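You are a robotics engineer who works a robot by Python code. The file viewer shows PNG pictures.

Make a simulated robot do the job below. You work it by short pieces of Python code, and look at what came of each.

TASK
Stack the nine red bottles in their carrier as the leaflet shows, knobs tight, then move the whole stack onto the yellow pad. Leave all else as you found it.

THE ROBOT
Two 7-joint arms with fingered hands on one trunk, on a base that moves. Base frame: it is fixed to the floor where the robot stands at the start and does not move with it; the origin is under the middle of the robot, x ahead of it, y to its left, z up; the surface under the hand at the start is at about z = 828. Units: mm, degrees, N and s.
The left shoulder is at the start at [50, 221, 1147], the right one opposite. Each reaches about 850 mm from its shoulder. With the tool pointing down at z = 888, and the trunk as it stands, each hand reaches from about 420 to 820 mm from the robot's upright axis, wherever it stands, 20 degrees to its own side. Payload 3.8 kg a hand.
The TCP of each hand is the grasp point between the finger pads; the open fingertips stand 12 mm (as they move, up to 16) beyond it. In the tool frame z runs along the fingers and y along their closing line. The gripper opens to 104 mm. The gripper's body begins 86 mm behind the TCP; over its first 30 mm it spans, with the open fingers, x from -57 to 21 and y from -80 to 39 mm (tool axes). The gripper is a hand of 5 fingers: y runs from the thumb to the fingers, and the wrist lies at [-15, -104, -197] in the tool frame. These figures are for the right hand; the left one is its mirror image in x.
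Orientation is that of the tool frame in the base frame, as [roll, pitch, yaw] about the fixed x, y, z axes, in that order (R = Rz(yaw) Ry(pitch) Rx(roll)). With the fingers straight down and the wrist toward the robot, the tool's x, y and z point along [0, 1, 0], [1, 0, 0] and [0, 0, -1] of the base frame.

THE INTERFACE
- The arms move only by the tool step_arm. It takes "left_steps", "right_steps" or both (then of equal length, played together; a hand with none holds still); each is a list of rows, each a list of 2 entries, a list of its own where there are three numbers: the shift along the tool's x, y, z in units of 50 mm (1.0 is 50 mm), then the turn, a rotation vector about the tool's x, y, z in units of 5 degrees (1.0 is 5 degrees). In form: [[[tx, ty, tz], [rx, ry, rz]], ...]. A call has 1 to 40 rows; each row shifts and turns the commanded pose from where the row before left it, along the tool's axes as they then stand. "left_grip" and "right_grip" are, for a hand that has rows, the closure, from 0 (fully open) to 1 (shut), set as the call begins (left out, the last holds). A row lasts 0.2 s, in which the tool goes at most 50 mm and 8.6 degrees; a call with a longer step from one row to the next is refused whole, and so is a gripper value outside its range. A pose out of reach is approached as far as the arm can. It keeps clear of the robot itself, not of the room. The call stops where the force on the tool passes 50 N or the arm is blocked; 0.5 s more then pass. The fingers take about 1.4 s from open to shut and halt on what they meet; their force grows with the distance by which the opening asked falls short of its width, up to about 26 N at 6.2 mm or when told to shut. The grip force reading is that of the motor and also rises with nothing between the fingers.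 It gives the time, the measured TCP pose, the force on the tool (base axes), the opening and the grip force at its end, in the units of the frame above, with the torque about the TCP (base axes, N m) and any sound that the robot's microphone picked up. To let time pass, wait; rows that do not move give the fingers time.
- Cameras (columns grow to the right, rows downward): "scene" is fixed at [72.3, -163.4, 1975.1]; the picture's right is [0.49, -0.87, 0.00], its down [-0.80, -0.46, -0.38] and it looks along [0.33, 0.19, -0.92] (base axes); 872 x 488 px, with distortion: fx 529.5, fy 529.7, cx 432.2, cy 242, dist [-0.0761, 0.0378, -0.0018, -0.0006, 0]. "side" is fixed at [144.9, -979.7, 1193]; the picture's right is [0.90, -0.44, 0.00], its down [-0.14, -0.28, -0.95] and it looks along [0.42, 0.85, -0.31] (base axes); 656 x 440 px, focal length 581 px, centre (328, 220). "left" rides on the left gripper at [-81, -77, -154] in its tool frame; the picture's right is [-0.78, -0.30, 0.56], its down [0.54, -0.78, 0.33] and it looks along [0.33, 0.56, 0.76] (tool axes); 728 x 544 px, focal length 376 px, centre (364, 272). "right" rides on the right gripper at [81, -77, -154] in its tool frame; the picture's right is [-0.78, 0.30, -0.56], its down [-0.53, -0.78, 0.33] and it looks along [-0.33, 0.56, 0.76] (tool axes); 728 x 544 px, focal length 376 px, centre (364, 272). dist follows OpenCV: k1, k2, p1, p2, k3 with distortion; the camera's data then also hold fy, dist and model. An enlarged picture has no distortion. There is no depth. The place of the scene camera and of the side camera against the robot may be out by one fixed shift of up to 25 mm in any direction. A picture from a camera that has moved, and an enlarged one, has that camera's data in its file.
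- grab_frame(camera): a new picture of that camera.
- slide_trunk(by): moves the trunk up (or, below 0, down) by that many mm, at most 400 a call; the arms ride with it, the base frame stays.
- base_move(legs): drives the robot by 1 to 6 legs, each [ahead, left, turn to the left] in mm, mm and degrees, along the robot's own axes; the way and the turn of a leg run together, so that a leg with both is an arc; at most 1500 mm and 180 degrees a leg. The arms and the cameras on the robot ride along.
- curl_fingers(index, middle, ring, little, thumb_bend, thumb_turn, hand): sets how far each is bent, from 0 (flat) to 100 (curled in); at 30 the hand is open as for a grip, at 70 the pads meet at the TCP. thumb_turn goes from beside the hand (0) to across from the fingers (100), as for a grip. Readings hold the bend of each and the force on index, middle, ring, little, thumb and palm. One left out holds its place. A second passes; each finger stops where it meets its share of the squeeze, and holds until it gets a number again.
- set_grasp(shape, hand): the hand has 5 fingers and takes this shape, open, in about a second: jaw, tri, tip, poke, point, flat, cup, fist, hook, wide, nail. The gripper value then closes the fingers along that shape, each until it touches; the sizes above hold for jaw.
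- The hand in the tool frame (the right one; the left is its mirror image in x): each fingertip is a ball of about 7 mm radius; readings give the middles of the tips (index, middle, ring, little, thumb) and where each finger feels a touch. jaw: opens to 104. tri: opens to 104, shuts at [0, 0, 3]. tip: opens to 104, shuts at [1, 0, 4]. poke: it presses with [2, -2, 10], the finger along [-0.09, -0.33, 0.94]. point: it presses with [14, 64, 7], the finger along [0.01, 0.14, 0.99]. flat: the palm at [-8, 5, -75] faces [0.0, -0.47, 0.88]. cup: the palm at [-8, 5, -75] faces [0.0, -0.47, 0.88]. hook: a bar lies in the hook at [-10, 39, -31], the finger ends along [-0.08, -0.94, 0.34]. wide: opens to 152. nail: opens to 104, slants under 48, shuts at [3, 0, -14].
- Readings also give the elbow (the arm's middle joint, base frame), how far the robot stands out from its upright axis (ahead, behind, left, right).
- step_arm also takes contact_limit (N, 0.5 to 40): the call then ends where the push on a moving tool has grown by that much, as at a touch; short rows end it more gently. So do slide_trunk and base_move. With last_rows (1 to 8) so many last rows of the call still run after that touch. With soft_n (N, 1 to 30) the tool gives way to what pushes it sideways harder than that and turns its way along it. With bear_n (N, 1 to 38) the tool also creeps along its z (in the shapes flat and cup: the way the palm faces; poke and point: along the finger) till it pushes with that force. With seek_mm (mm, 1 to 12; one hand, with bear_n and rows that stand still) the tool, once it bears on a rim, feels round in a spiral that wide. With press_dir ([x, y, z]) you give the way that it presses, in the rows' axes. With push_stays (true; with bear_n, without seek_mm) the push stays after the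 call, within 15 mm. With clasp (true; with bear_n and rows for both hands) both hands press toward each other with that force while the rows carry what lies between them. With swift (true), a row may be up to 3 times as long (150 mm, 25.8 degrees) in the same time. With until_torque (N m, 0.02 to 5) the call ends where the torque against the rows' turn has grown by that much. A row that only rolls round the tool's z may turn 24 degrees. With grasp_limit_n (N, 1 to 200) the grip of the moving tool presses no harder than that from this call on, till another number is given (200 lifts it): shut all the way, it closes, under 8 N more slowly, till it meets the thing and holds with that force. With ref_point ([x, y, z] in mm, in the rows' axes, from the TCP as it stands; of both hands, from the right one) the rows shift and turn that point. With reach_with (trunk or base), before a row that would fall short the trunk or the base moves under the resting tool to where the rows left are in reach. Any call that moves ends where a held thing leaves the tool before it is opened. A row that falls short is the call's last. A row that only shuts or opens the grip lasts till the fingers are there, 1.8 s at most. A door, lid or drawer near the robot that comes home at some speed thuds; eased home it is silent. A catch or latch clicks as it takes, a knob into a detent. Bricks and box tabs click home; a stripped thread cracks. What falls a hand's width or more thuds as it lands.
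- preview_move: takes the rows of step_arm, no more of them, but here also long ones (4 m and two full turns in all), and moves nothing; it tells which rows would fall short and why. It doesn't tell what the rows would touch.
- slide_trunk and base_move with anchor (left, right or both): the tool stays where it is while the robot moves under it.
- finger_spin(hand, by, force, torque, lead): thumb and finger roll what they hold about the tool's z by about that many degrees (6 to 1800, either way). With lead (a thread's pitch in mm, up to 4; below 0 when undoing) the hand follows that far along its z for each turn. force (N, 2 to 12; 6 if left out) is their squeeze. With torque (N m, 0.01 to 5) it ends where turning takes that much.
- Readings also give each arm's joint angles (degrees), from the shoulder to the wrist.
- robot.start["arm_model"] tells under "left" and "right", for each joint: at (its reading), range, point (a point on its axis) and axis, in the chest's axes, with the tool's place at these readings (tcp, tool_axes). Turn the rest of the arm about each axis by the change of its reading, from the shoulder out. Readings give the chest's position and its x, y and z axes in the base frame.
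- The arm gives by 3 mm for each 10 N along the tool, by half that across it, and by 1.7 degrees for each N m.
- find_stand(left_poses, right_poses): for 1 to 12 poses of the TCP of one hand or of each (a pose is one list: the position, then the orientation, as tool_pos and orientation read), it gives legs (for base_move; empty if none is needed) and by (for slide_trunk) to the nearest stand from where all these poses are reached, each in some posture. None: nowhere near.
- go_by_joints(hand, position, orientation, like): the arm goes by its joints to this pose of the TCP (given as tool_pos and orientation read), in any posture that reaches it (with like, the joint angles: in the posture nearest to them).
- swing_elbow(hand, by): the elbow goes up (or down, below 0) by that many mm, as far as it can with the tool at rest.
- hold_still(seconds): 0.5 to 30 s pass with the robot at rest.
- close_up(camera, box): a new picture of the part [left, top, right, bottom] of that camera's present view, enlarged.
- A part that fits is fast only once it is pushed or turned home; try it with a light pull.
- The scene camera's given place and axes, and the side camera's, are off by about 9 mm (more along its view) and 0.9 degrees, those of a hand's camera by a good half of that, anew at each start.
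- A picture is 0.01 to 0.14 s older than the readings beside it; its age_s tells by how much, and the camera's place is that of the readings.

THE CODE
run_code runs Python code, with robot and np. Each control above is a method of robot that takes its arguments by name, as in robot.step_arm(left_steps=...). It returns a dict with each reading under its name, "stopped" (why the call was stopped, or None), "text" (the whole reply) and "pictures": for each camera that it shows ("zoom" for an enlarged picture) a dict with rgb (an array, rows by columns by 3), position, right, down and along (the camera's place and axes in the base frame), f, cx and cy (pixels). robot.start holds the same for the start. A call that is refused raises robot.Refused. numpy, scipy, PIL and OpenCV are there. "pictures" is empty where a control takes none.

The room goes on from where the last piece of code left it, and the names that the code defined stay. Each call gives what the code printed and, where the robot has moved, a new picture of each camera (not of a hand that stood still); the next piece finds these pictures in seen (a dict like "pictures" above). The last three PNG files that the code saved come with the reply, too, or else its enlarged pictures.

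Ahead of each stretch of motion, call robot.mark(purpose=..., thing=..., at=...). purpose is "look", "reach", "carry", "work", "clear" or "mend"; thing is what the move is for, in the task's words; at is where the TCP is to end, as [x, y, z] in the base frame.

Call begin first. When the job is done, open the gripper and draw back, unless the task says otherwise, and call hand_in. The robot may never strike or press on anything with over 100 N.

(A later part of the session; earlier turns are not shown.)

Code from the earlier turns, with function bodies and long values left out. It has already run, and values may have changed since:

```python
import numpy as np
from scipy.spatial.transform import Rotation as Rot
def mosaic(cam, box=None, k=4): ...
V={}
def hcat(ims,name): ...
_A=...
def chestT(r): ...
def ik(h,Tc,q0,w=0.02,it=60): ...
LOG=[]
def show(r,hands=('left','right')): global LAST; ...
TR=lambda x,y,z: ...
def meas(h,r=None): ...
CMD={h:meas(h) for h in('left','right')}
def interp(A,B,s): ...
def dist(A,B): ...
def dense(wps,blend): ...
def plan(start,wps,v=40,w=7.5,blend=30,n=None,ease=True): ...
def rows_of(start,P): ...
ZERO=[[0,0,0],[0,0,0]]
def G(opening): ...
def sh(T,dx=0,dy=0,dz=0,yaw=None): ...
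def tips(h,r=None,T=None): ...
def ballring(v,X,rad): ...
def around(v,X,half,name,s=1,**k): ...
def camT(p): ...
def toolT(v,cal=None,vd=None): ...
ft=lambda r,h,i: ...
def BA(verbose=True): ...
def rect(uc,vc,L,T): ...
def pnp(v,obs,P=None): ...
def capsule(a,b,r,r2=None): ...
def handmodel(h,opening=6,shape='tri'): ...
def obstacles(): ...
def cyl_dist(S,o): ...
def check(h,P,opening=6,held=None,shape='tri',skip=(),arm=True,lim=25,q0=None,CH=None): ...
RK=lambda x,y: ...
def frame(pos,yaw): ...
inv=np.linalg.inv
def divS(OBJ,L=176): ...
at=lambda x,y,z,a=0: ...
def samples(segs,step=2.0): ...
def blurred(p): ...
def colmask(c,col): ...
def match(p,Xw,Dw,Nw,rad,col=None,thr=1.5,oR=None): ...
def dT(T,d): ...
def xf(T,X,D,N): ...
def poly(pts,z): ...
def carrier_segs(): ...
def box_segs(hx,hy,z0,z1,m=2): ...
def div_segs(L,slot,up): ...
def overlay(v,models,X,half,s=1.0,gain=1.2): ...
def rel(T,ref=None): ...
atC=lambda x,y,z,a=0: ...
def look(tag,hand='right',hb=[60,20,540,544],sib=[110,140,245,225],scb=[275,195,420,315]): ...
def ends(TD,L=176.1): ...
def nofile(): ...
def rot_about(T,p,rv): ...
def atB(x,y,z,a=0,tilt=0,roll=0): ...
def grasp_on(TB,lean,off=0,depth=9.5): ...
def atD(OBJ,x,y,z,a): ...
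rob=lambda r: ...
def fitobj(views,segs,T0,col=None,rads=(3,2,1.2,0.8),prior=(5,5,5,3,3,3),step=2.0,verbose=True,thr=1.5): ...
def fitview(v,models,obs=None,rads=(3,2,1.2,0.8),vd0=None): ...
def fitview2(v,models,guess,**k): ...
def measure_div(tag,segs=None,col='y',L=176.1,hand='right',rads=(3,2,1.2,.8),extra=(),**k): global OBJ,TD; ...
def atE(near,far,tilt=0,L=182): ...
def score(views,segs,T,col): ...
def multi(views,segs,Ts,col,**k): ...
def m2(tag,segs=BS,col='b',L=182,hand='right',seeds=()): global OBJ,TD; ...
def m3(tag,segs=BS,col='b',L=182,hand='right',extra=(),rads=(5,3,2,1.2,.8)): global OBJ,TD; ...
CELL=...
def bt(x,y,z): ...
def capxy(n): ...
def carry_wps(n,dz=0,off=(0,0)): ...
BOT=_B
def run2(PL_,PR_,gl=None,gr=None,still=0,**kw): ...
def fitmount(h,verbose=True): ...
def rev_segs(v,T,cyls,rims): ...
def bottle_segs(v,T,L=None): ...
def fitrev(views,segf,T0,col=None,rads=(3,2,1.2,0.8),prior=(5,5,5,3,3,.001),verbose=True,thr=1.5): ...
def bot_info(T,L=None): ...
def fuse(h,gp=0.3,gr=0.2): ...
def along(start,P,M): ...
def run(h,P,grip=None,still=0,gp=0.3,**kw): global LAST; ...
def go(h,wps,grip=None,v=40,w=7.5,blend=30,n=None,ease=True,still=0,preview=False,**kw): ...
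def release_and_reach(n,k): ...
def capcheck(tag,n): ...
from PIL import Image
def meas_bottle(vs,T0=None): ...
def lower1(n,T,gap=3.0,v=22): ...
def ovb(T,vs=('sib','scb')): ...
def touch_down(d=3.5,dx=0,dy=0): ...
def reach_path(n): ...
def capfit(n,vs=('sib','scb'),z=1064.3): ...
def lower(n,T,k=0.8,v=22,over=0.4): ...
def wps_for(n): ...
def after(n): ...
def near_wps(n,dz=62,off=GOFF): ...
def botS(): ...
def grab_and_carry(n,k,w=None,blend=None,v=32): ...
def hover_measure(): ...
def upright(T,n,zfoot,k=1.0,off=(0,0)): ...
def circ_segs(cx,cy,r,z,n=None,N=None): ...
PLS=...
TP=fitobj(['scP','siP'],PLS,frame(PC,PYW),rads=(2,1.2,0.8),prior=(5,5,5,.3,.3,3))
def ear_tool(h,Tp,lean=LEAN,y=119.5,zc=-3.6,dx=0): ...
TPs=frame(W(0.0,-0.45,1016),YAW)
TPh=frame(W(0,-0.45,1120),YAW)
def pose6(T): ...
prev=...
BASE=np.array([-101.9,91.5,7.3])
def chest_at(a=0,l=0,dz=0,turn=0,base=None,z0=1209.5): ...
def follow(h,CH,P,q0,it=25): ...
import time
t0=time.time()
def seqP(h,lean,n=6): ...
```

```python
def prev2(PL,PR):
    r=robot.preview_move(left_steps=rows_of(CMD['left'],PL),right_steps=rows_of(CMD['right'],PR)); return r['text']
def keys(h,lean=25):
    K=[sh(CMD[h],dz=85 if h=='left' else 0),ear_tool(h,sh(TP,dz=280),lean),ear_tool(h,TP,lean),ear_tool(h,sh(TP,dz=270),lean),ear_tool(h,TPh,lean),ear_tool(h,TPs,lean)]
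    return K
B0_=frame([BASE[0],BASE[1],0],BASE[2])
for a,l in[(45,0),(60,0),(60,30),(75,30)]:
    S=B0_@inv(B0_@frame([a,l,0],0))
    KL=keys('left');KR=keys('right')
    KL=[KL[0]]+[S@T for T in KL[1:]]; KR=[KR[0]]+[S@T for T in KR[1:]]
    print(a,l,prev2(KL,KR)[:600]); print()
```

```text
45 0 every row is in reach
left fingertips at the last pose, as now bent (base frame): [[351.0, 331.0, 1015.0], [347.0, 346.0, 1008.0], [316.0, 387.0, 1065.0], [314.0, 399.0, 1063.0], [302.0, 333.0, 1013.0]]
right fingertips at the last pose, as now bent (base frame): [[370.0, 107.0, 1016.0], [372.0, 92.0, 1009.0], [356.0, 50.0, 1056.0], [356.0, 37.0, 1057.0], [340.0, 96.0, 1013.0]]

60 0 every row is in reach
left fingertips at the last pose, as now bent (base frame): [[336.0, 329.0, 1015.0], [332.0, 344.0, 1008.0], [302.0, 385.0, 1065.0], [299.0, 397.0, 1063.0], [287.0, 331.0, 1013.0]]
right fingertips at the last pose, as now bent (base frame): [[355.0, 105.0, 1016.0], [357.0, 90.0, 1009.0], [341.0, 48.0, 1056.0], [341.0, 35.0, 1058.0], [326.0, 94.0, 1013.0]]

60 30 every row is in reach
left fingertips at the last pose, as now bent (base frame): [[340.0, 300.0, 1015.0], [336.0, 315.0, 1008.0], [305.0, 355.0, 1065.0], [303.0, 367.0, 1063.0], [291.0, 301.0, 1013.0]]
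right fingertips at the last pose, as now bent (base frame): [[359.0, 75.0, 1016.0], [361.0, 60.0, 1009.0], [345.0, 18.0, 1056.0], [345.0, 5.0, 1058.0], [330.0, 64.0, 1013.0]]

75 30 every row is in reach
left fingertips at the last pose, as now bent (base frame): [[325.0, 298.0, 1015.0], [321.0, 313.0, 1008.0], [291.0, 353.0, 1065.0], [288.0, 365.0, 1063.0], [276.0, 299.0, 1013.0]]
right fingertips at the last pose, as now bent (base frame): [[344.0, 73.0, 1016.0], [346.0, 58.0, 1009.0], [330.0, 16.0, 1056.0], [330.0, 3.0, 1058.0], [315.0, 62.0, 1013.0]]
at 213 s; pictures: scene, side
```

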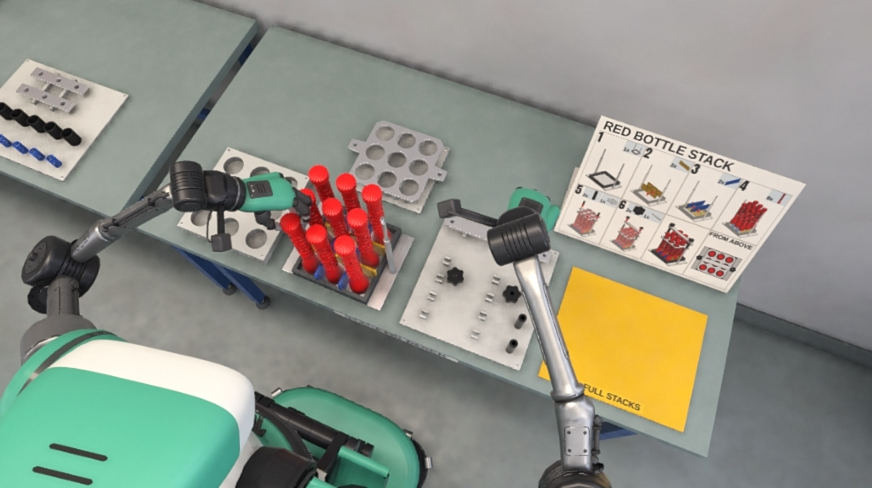

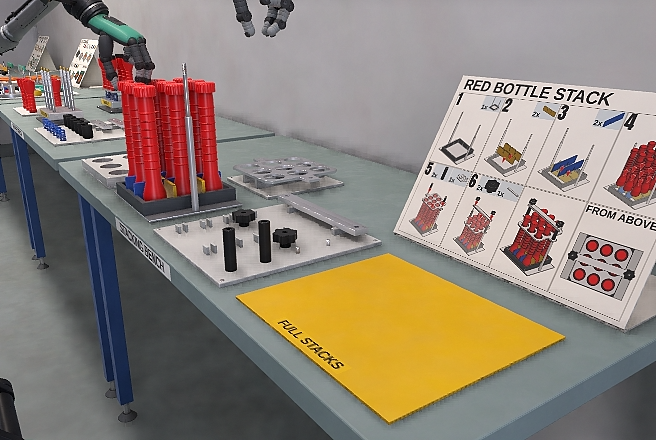

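```python
S=CMD['left'].copy()
E=interp(sh(S,dz=90),ear_tool('left',sh(TP,dz=292)),0.25)
robot.mark(purpose="clear",thing="red bottle 9",at=list(E[:3,3]))
go('left',[],grip=G(50),still=1)
P=[sh(S,dz=8),sh(S,dz=26)]; P+=plan(P[-1],[sh(S,dz=90),E],32,blend=25,ease=False)
check('left',[S]+P,50,arm=True,lim=25)
run('left',P,gp=0.3)
robot.mark(purpose="reach",thing="hole plate",at=list(ear_tool('left',TP)[:3,3]))
show(robot.set_grasp(shape='tip',hand='left'),()); show(robot.set_grasp(shape='tip',hand='right'),())
b0=np.array(LAST['robot x, y, heading'])
r=show(robot.base_move(legs=[[60,0,0]]))
print(r['robot x, y, heading'],r['chest position'],r['left_fingertips'],r['right_fingertips'])
BASE=np.array(r['robot x, y, heading'])
S_=frame([*BASE[:2],0],BASE[2])@inv(frame([*b0[:2],0],b0[2]))
for h in('left','right'):
    CMD[h]=S_@CMD[h]; print(h,rel(meas(h),np.eye(4)),rel(CMD[h],np.eye(4)))
```

```text
t 213.9 left [324.0, 274.5, 1058.8] meas-cmd [ 0.34 -0.12  0.34] F [-0.1, 0.3, -0.1] M [0.03, -0.02, 0.0] gap 49.6 ff [0.0, 0.0, 0.0, 0.0, 0.1, 0.1] q [52, 53, -34, 125, 71, -79, 11] []
  check left rows 8 joint margin 19 q_end [ 76.  49. -45. 104.  79. -81.  17.] [((1.9, 1.0), ('thumb', 'cNL')), ((3.3, 0.0), ('fingers', 'cML')), ((7.2, 0.0), ('fingers', 'cNL')), ((8.9, 0.3), ('fingers', 'cNM')), ((15.0, 0.0), ('fingers', 'cMM')), ((16.4, 0.0), ('curled', 'cML')), ((18.0, 0.0), ('curled', 'cNL')), ((23.6, 1.3), ('curled', 'rodLup'))]
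 t 215.9 left [399.4, 298.5, 1147.8] meas-cmd [-0.4   0.2  -0.65] F [0.0, -0.1, -1.0] M [-0.01, 0.03, 0.01] gap 49.9 ff [0.0, 0.0, 0.1, 0.0, 0.0, 0.0] q [69, 43, -34, 104, 73, -88, 15] []
t 216.8 stopped: None
t 217.9 stopped: None
t 220.0 stopped: None
  left [457.2, 306.4, 1148.6] [175.7, 6.2, 64.0] F [-0.2, 0.4, -0.5] M [0.02, 0.01, -0.01] gap 97.8 gf 0.1 ff [0.0, 0.0, 0.0, 0.0, 0.0, 0.0] q [68.8, 42.8, -34.5, 104.2, 72.7, -88.1, 14.8]
  right [527.9, -101.4, 1166.1] [-179.8, 0.0, 97.3] F [-0.1, 0.8, 0.8] M [-0.02, -0.02, 0.01] gap 96.9 gf 0.1 ff [0.0, 0.0, 0.1, 0.0, 0.0, 0.0] q [118.6, 63.5, -93.5, 102.3, -99.1, 76.7, -139.8]
[-42.6, 98.4, 7.4] [-47.1, 98.0, 1211.1] [[-0.1, 57.7, 2.0], [9.3, -3.8, -47.3], [25.2, -6.8, -54.2], [36.3, -9.2, -62.0], [0.8, -58.5, 1.2]] [[0.0, 57.9, 2.9], [-9.3, -3.6, -46.5], [-24.8, -7.4, -55.1], [-36.3, -7.8, -62.0], [-0.1, -58.9, 1.1]]
left [ 457.2  306.4 1148.6  175.7    6.2   64. ] [ 458.62  306.14 1148.25  175.79    6.27   64.13]
right [ 527.9 -101.4 1166.1 -179.8    0.    97.3] [ 529.04 -100.94 1165.    180.      0.     97.31]
at 220 s; pictures: scene, right, left, side
```

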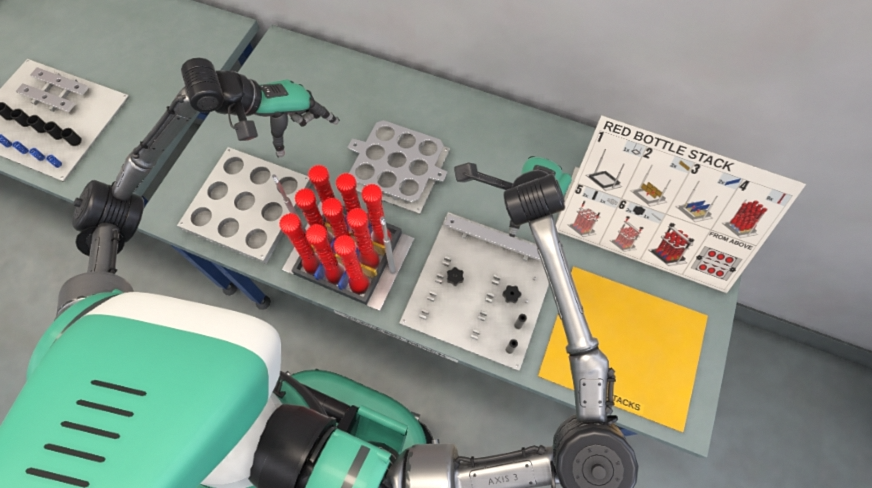

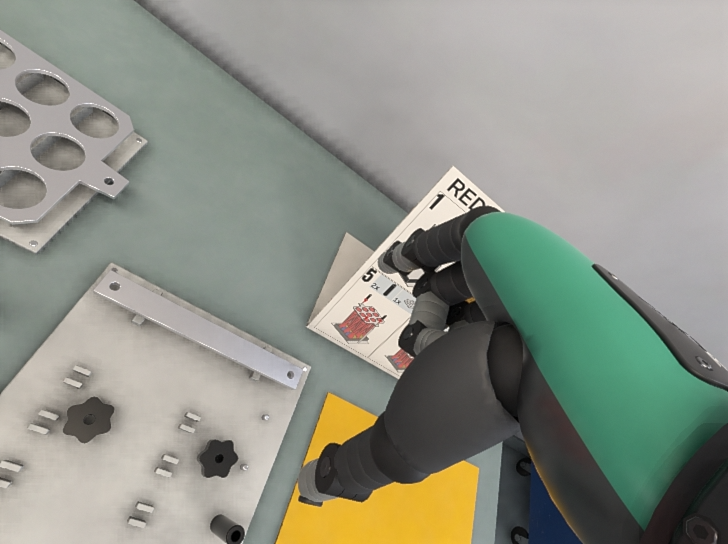

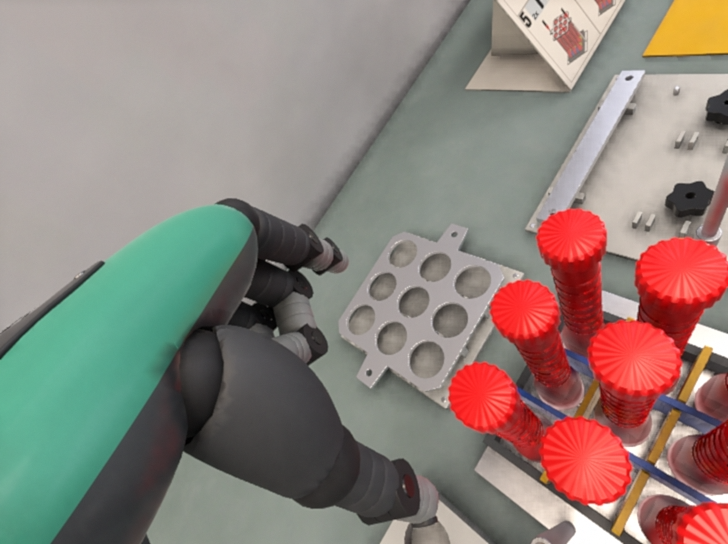

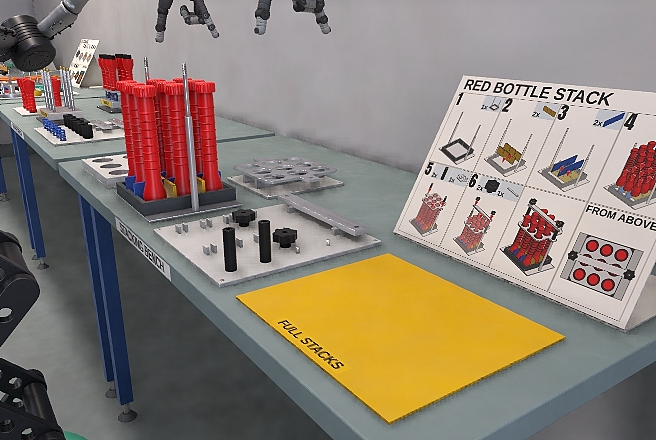

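```python
V['sc50']=mosaic('scene',[265,150,410,315],6); V['r50']=mosaic('right',[0,30,330,544],4); V['l50']=mosaic('left',[330,60,728,544],4)
V['scT']=mosaic('scene',[395,205,560,370],6); V['siT']=mosaic('side',[150,185,385,290],6)
ERR={}
ims=[]
for n in CELL:
    Tc,sf=capfit(n,vs=('sc50',)); ERR[n]=bot_info(Tc)[0][:2]-CELL[n]; BOT['c'+n]=(Tc[:2,3],827,1064,19.5)
    ims.append(overlay('sc50',[(sf('sc50',Tc),Tc)],Tc[:3,3],80,s=1.1))
hcat(ims,'a.png')
for h in('left','right'): fuse(h,0.4,0.3)
def both(KL,KR,v=38,w=7.0,blend=40,n=None,ease=True):
    PL=plan(CMD['left'],KL,v,w,blend,n,ease); PR=plan(CMD['right'],KR,v,w,blend,n,ease); m=max(len(PL),len(PR))
    return plan(CMD['left'],KL,v,w,blend,m,ease),plan(CMD['right'],KR,v,w,blend,m,ease)
KL=[interp(ear_tool('left',sh(TP,dz=230)),CMD['left'],0.12),ear_tool('left',sh(TP,dz=90)),ear_tool('left',sh(TP,dz=22))]
KR=[interp(ear_tool('right',sh(TP,dz=150)),CMD['right'],0.12),ear_tool('right',sh(TP,dz=75)),ear_tool('right',sh(TP,dz=22))]
PL,PR=both(KL,KR,blend=[80,30])
print(len(PL),prev2(PL,PR).split('\n')[0])
check('left',[CMD['left']]+PL,60,shape='tip',lim=60); check('right',[CMD['right']]+PR,60,shape='tip',lim=60)
```

```text
NR cap at [-59.5  -58.76 211.09] err [ 0.5  -0.66]
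MR cap at [  0.59 -55.76 211.02] err [0.59 2.34]
FR cap at [ 58.73 -58.52 210.92] err [-1.27 -0.42]
NM cap at [-60.2    0.04 211.08] err [-0.2   0.04]
MM cap at [  1.69  -1.11 210.99] err [ 1.69 -1.11]
FM cap at [ 61.02  -1.63 210.9 ] err [ 1.02 -1.63]
NL cap at [-59.41  57.49 211.04] err [ 0.59 -0.61]
ML cap at [ -0.27  56.74 210.96] err [-0.27 -1.36]
FL cap at [ 56.7   57.27 210.87] err [-3.3  -0.83]
13 every row is in reach
  check left rows 14 joint margin 28 q_end [ 61.  27. -49.  52.  66. -47.  18.] [((53.3, 0.0), ('thumb', 'rodLup'))]
  check right rows 14 joint margin 30 q_end [  79.   20.  -91.   49.  -97.   32. -142.] []
at 253 s; pictures: scene, side, a.png
```

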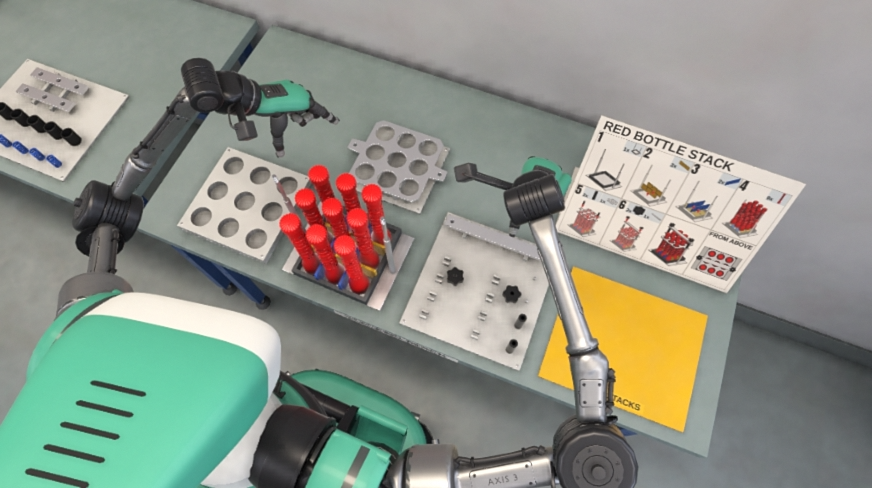

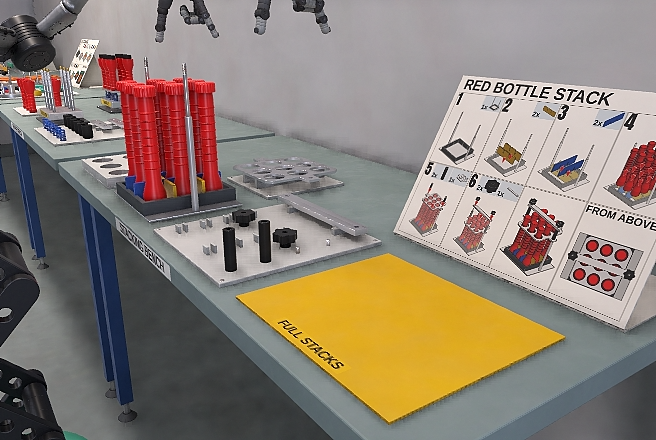

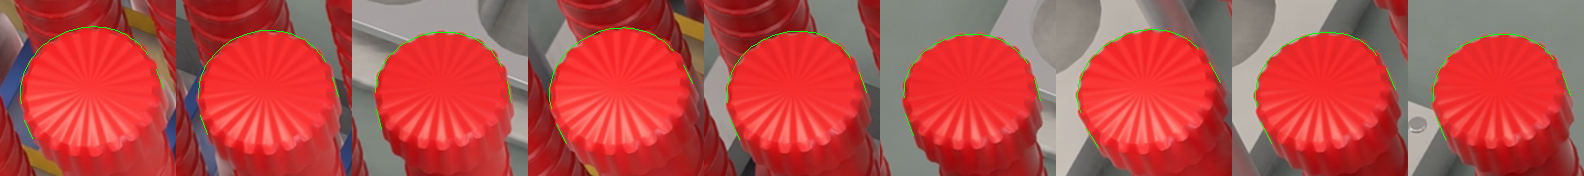

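```python
def run2(PL_,PR_,gl=None,gr=None,still=0,gp=0.3,**kw):
    st={h:CMD[h].copy() for h in('left','right')}
    a={'left_steps':rows_of(CMD['left'],PL_)+[ZERO]*still,'right_steps':rows_of(CMD['right'],PR_)+[ZERO]*still}
    if gl is not None: a['left_grip']=float(gl)
    if gr is not None: a['right_grip']=float(gr)
    r=robot.step_arm(**a,**kw); global LAST; LAST=r; LOG.append({k:v for k,v in r.items() if k!='pictures'})
    known=('clock','left_','right_','trunk travel','robot x','stands out','chest ','left joints allow','right joints allow')
    print(' t',r['clock'],'stopped',r['stopped'],[l for l in r['text'].split('\n') if not l.startswith(known)])
    for h,P in(('left',PL_),('right',PR_)):
        M=meas(h)
        if P: CMD[h]=(along(st[h],P,M) if r['stopped'] else P[-1]).copy()
        d=M[:3,3]-CMD[h][:3,3]
        print('  ',h,r[h+'_tool_pos'],'meas-cmd',d,'F',r.get(h+'_mean force') or r[h+'_ft_force'],'M',r[h+'_torque'],'gap',r[h+'_finger_gap'],'ff',r[h+'_finger forces'],'q',np.round(r[h+'_joint angles']).astype(int).tolist())
        if np.linalg.norm(d)>6: CMD[h]=M; print('   !! far from the commanded pose')
        elif P and gp: fuse(h,gp)
    return r
robot.mark(purpose="reach",thing="hole plate",at=list(ear_tool('left',TP)[:3,3]))
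r=run2(PL,PR,G(46),G(46),still=2)
print(r['left_fingertips'],r['right_fingertips'])
def plate_views(tag,Tp,boxL=[250,0,728,544],boxR=[0,0,478,544]):
    V['l'+tag]=mosaic('left',boxL,3); V['r'+tag]=mosaic('right',boxR,3)
    out={}
    for h in('left','right'):
        out[h]=fitview2(h[0]+tag,[(PLS,Tp)],CMD[h])
    return out
TT_=plate_views('51',TP)
for h in TT_: print(h,'true',rel(TT_[h],TP),'cmd',rel(CMD[h],TP))
hcat([overlay(h[0]+'51',[(PLS,TP)],(TP@[0,60*s,0,1])[:3],(500,500),s=0.8) for h,s in(('left',1),('right',-1))],'a.png')
```

```text
t 256.8 stopped None []
   left [627.8, 369.9, 879.3] meas-cmd [-0.42  0.56  0.9 ] F [0.44, 0.1, 0.02] M [0.03, 0.01, 0.01] gap 45.6 ff [0.0, 0.0, 0.0, 0.0, 0.0, 0.0] q [58, 24, -38, 52, 59, -51, 14]
   right [662.4, 126.9, 878.4] meas-cmd [ 0.08 -2.9   0.13] F [0.16, 0.17, -0.18] M [-0.04, 0.03, -0.02] gap 43.7 ff [0.0, 0.1, 0.0, 0.0, 0.0, 0.0] q [81, 20, -94, 48, -95, 32, -142]
[[0.3, 29.9, 3.9], [9.3, -3.8, -47.3], [25.2, -6.8, -54.2], [36.3, -9.2, -62.0], [0.4, -30.6, 3.1]] [[1.4, 28.7, 3.5], [-8.7, -2.9, -47.2], [-24.8, -7.4, -55.1], [-35.9, -7.8, -60.4], [-0.2, -31.1, 2.9]]
  view l51 vd [-0.86 -3.62  0.52 -0.07  0.06  0.  ] n 910 med 0.13
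  view l51 vd [-0.86 -3.62  0.52 -0.07  0.06  0.  ] n 910 med 0.12
  view r51 vd [-1.02 -0.38  0.39 -0.01 -0.02 -0.09] n 971 med 0.10
  view r51 vd [-1.02 -0.38  0.39 -0.01 -0.02 -0.09] n 971 med 0.10
left true [  -0.3   119.69   22.64 -179.75   25.07   89.85] cmd [  -0.08  121.18   21.84 -179.99   24.99   89.95]
right true [  -1.17 -122.64   21.88 -179.76  -24.92   89.57] cmd [  -0.07 -121.83   21.61 -179.95  -24.97   89.91]
at 257 s; pictures: scene, right, left, side, a.png
```

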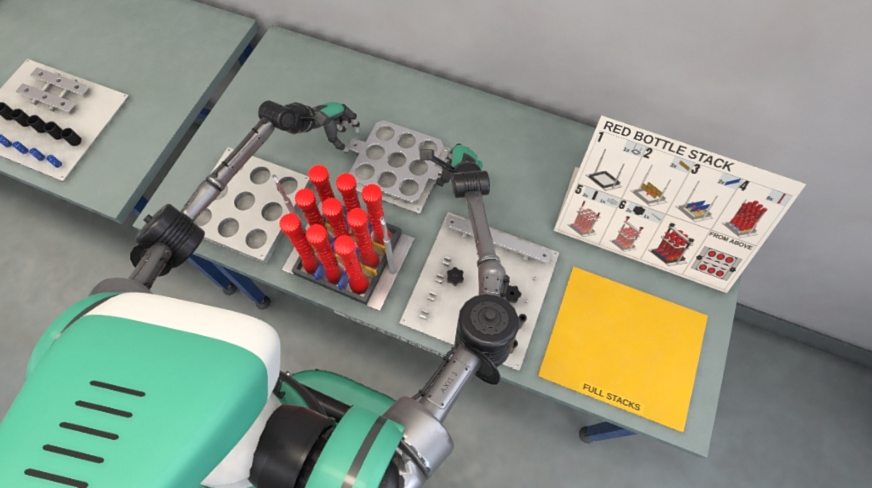

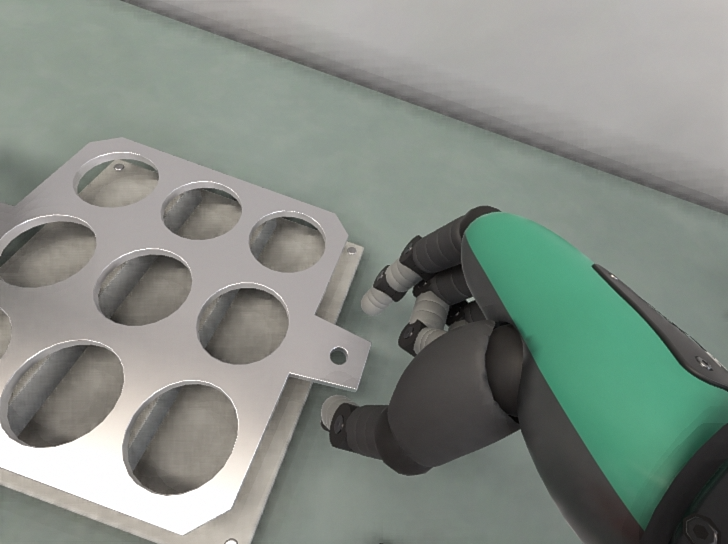

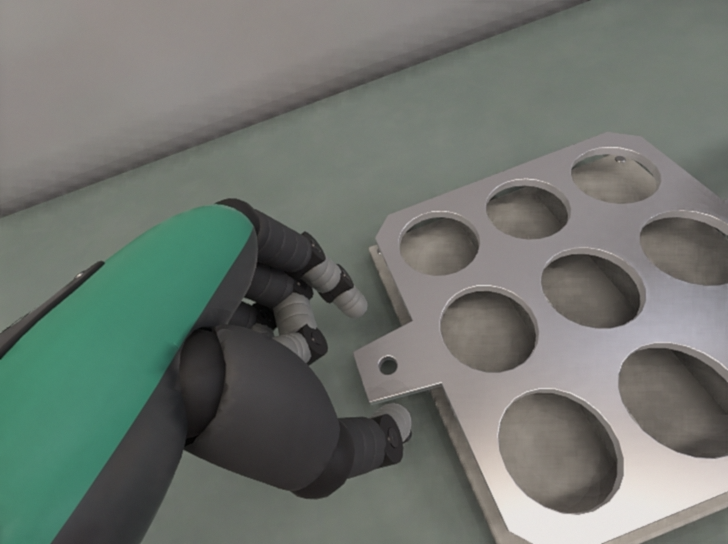

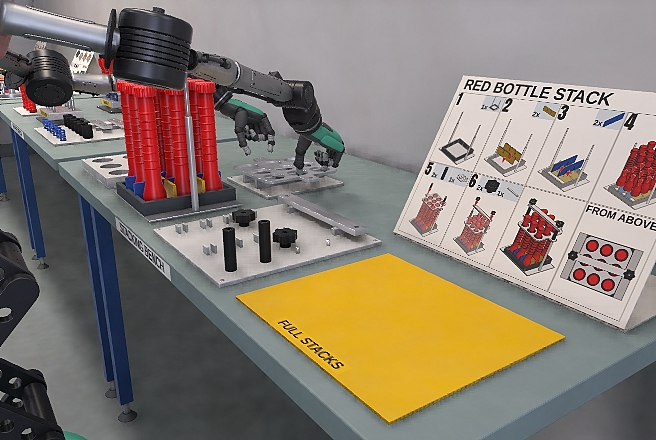

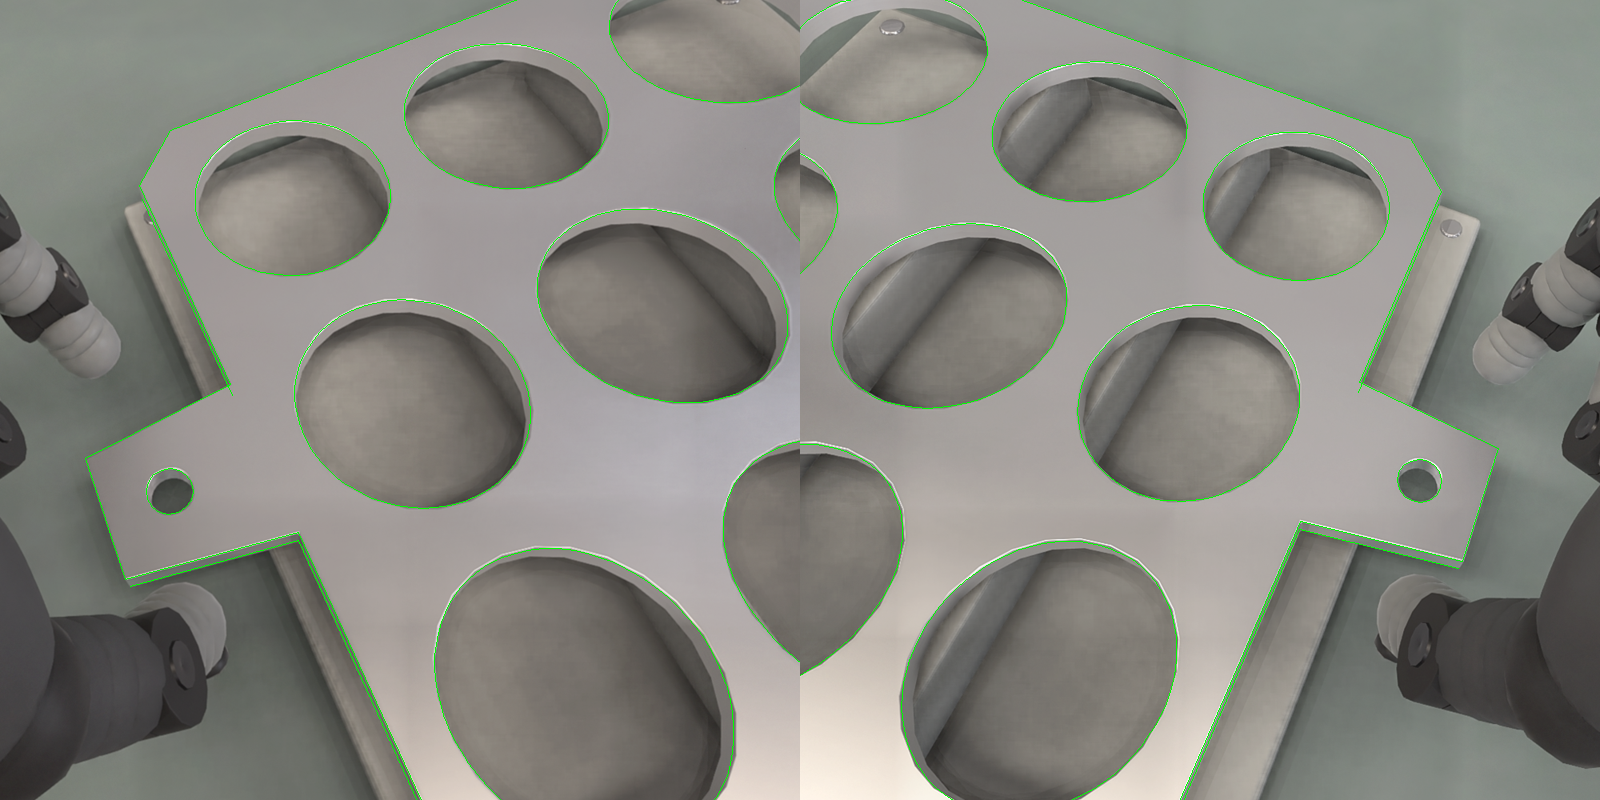

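```python
def corrected(h,target,true):
    """command that brings the tool from its true pose to the target"""
    T=target.copy(); T[:3,3]=CMD[h][:3,3]+target[:3,3]-true[:3,3]
    T[:3,:3]=target[:3,:3]@true[:3,:3].T@CMD[h][:3,:3]; return T
TG={h:ear_tool(h,TP,y=116,zc=-4.2,dx=0.5) for h in TT_}
K={h:corrected(h,TG[h],TT_[h]) for h in TT_}
PL=[sh(K['left'],dz=z) for z in(16,8,2,0)]; PR=[sh(K['right'],dz=z) for z in(16,8,2,0)]
r=run2(PL,PR,still=2,gp=0)
TT_=plate_views('52',TP)
def balls(h,Tt,ref):
    f=np.array(LAST[h+'_fingertips'])[[0,4]]; return (np.c_[f,[1,1]]@(inv(ref)@Tt).T)[:,:3]
for h in TT_: print(h,'true',rel(TT_[h],TP),'balls',balls(h,TT_[h],TP).round(1).tolist())
V['si52']=mosaic('side',[225,130,350,205],6); Image.fromarray(V['si52']['rgb']).resize((1500,int(1500*V['si52']['rgb'].shape[0]/V['si52']['rgb'].shape[1])),Image.BICUBIC).save('a.png')
```

```text
t 258.1 stopped None []
   left [629.3, 368.2, 854.0] meas-cmd [ 0.08  0.76 -1.  ] F [-0.65, 0.37, -0.12] M [0.02, -0.03, 0.04] gap 45.6 ff [0.1, 0.1, 0.0, 0.1, 0.1, 0.0] q [57, 22, -38, 48, 58, -47, 13]
   right [663.9, 133.8, 855.1] meas-cmd [ 0.61 -0.49 -0.31] F [-0.18, -0.15, -0.45] M [0.02, -0.03, 0.0] gap 43.7 ff [0.0, 0.0, 0.1, 0.1, 0.0, 0.0] q [78, 16, -93, 43, -93, 29, -147]
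  view l52 vd [-0.12 -1.93  0.36 -0.08  0.07 -0.03] n 844 med 0.14
  view l52 vd [-0.11 -1.93  0.36 -0.08  0.07 -0.03] n 843 med 0.14
  view r52 vd [ 0.6   0.35  0.63  0.02 -0.05 -0.06] n 910 med 0.10
  view r52 vd [ 0.61  0.35  0.62  0.02 -0.05 -0.06] n 910 med 0.10
left true [  1.3  116.96  -1.26 179.66  24.85  90.1 ] balls [[31.2, 115.7, -4.8], [-29.3, 115.9, -4.4]]
right true [   0.91 -117.3    -0.89  179.72  -25.1    90.25] balls [[29.6, -114.5, -3.3], [-30.2, -116.3, -3.7]]
at 258 s; pictures: scene, right, left, side, a.png
```

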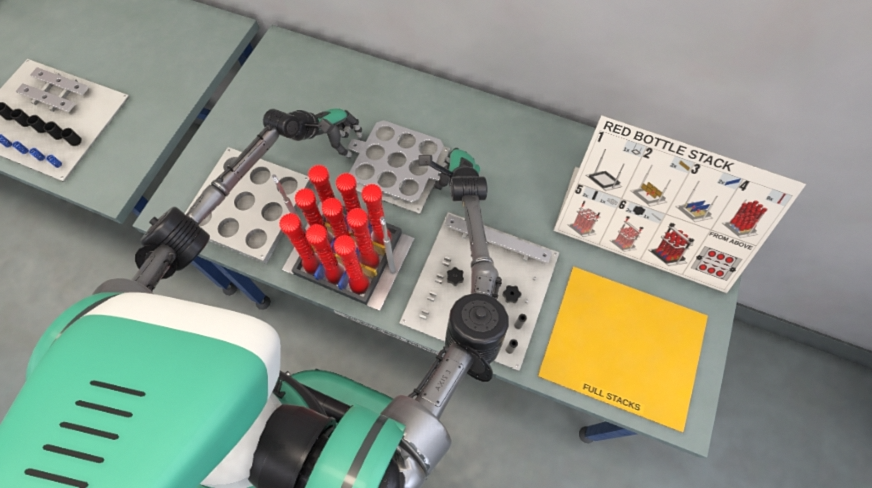

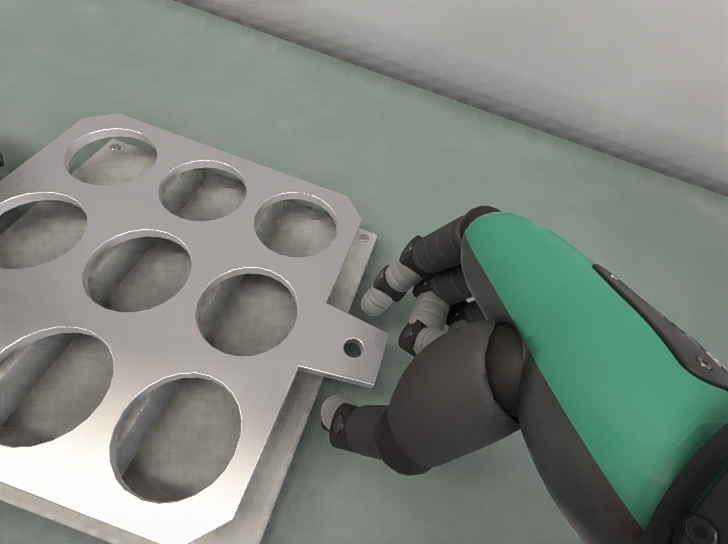

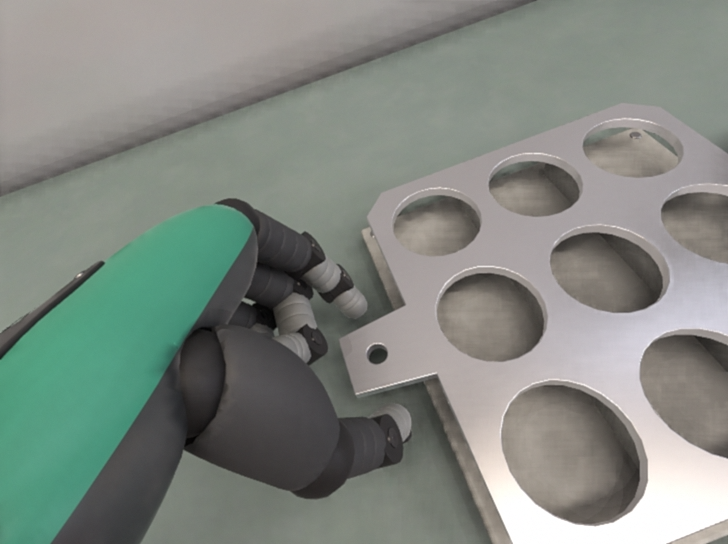

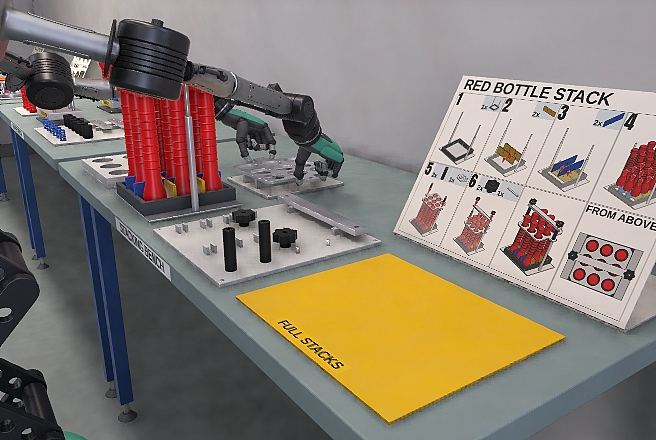

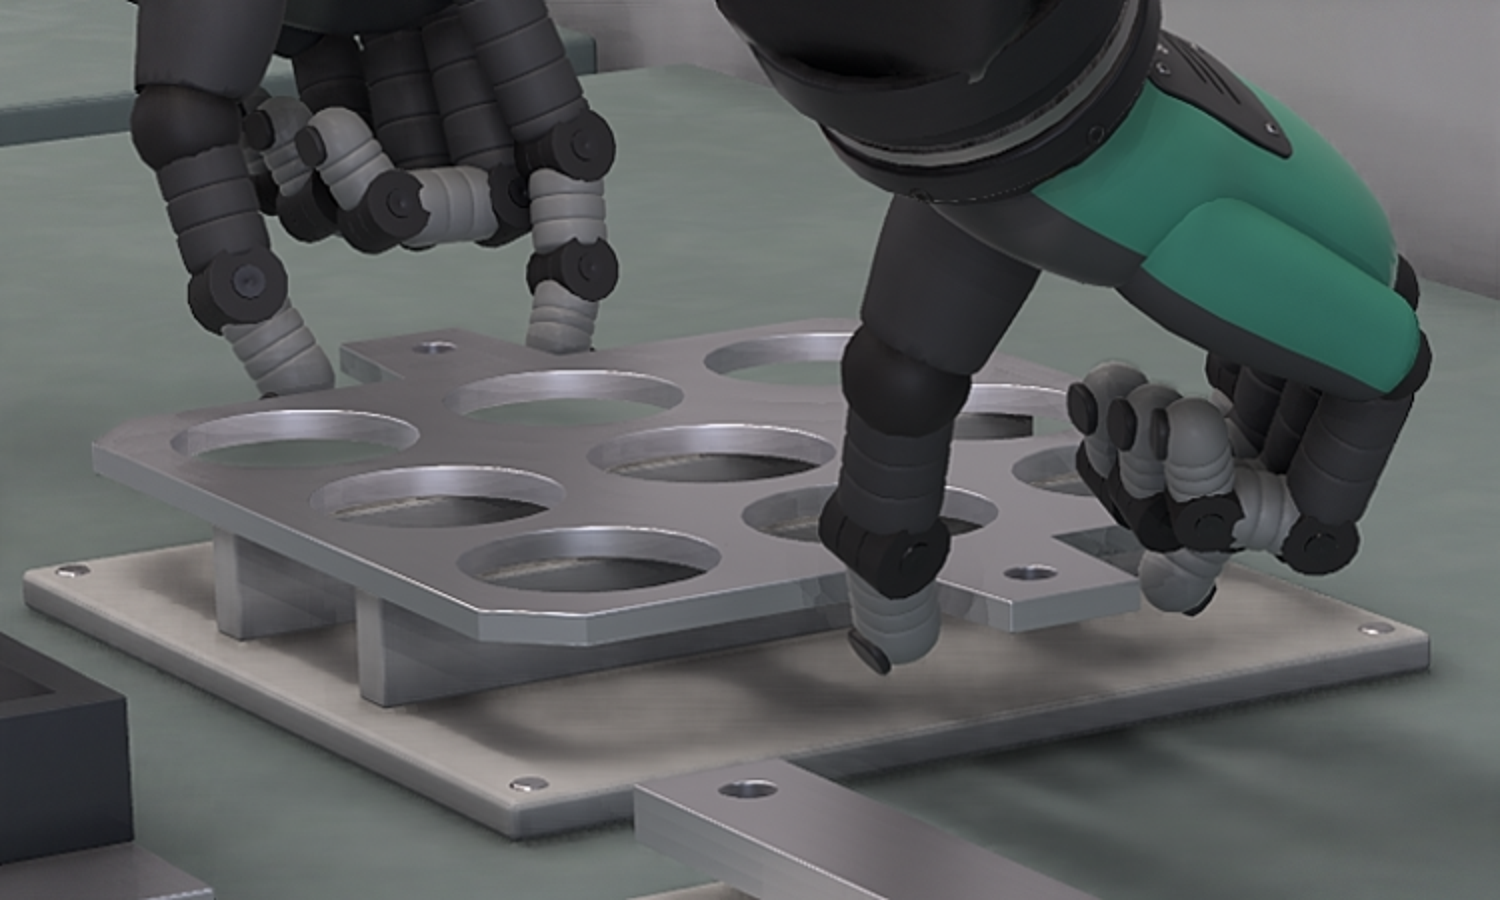

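```python
r=run2([],[],1,1,still=6,grasp_limit_n=14)
print(r['left_fingertips'][0],r['left_fingertips'][4],r['right_fingertips'][0],r['right_fingertips'][4],r['left_touch'],r['right_touch'])
V['si53']=mosaic('side',[225,130,350,205],6); V['sc53']=mosaic('scene',[325,105,470,220],6)
TP1=fitobj(['sc53','si53'],PLS,TP,rads=(2,1.2,0.8),prior=(5,5,5,2,2,3)); print('plate moved',rel(TP1,TP))
TT_=plate_views('53',TP1)
for h in TT_: print(h,'true',rel(TT_[h],TP1),'balls',balls(h,TT_[h],TP1).round(1).tolist())
Image.fromarray(V['si53']['rgb']).resize((1500,int(1500*V['si53']['rgb'].shape[0]/V['si53']['rgb'].shape[1])),Image.BICUBIC).save('a.png')
```

```text
t 261.3 stopped None []
   left [628.9, 368.1, 853.9] meas-cmd [-0.32  0.66 -1.1 ] F [-0.02, 0.69, -0.03] M [0.03, -0.01, 0.06] gap 26.2 ff [13.5, 0.1, 0.0, 0.1, 13.1, 0.1] q [56, 22, -38, 49, 58, -47, 13]
   right [664.2, 133.7, 854.9] meas-cmd [ 0.91 -0.59 -0.51] F [0.2, -0.29, 0.21] M [0.01, -0.05, -0.01] gap 25.3 ff [12.8, 0.0, 0.0, 0.0, 12.6, 0.1] q [78, 16, -93, 43, -93, 29, -147]
[-1.1, 17.6, 4.4] [0.2, -22.6, 3.4] [-0.1, 18.4, 4.0] [0.1, -21.7, 2.7] [[-1.8, 13.8, 3.8], None, None, None, [-0.6, -17.3, 3.2]] [[0.0, 14.2, 4.0], None, None, None, [-0.9, -17.4, 2.3]]
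  fit ['sc53 n=1125 med=0.15', 'si53 n=1124 med=0.18'] d [-0.68 -0.41  0.07  0.18  0.16 -0.08]
plate moved [-0.73 -0.31  0.07  0.2   0.14 -0.08]
  view l53 vd [ 0.02 -2.04  0.31 -0.06  0.12  0.  ] n 834 med 0.15
  view l53 vd [ 0.02 -2.04  0.31 -0.06  0.12  0.  ] n 835 med 0.14
  view r53 vd [ 0.89  0.42  0.56  0.    0.01 -0.03] n 903 med 0.11
  view r53 vd [ 0.89  0.41  0.56  0.    0.01 -0.03] n 903 med 0.11
left true [  1.46 117.3   -1.96 179.58  25.    90.26] balls [[19.1, 114.6, -5.4], [-21.1, 115.9, -5.3]]
right true [   2.09 -117.07   -0.86  179.61  -24.87   90.38] balls [[20.5, -115.4, -4.4], [-19.6, -115.9, -3.4]]
at 261 s; pictures: scene, right, left, side, a.png
```

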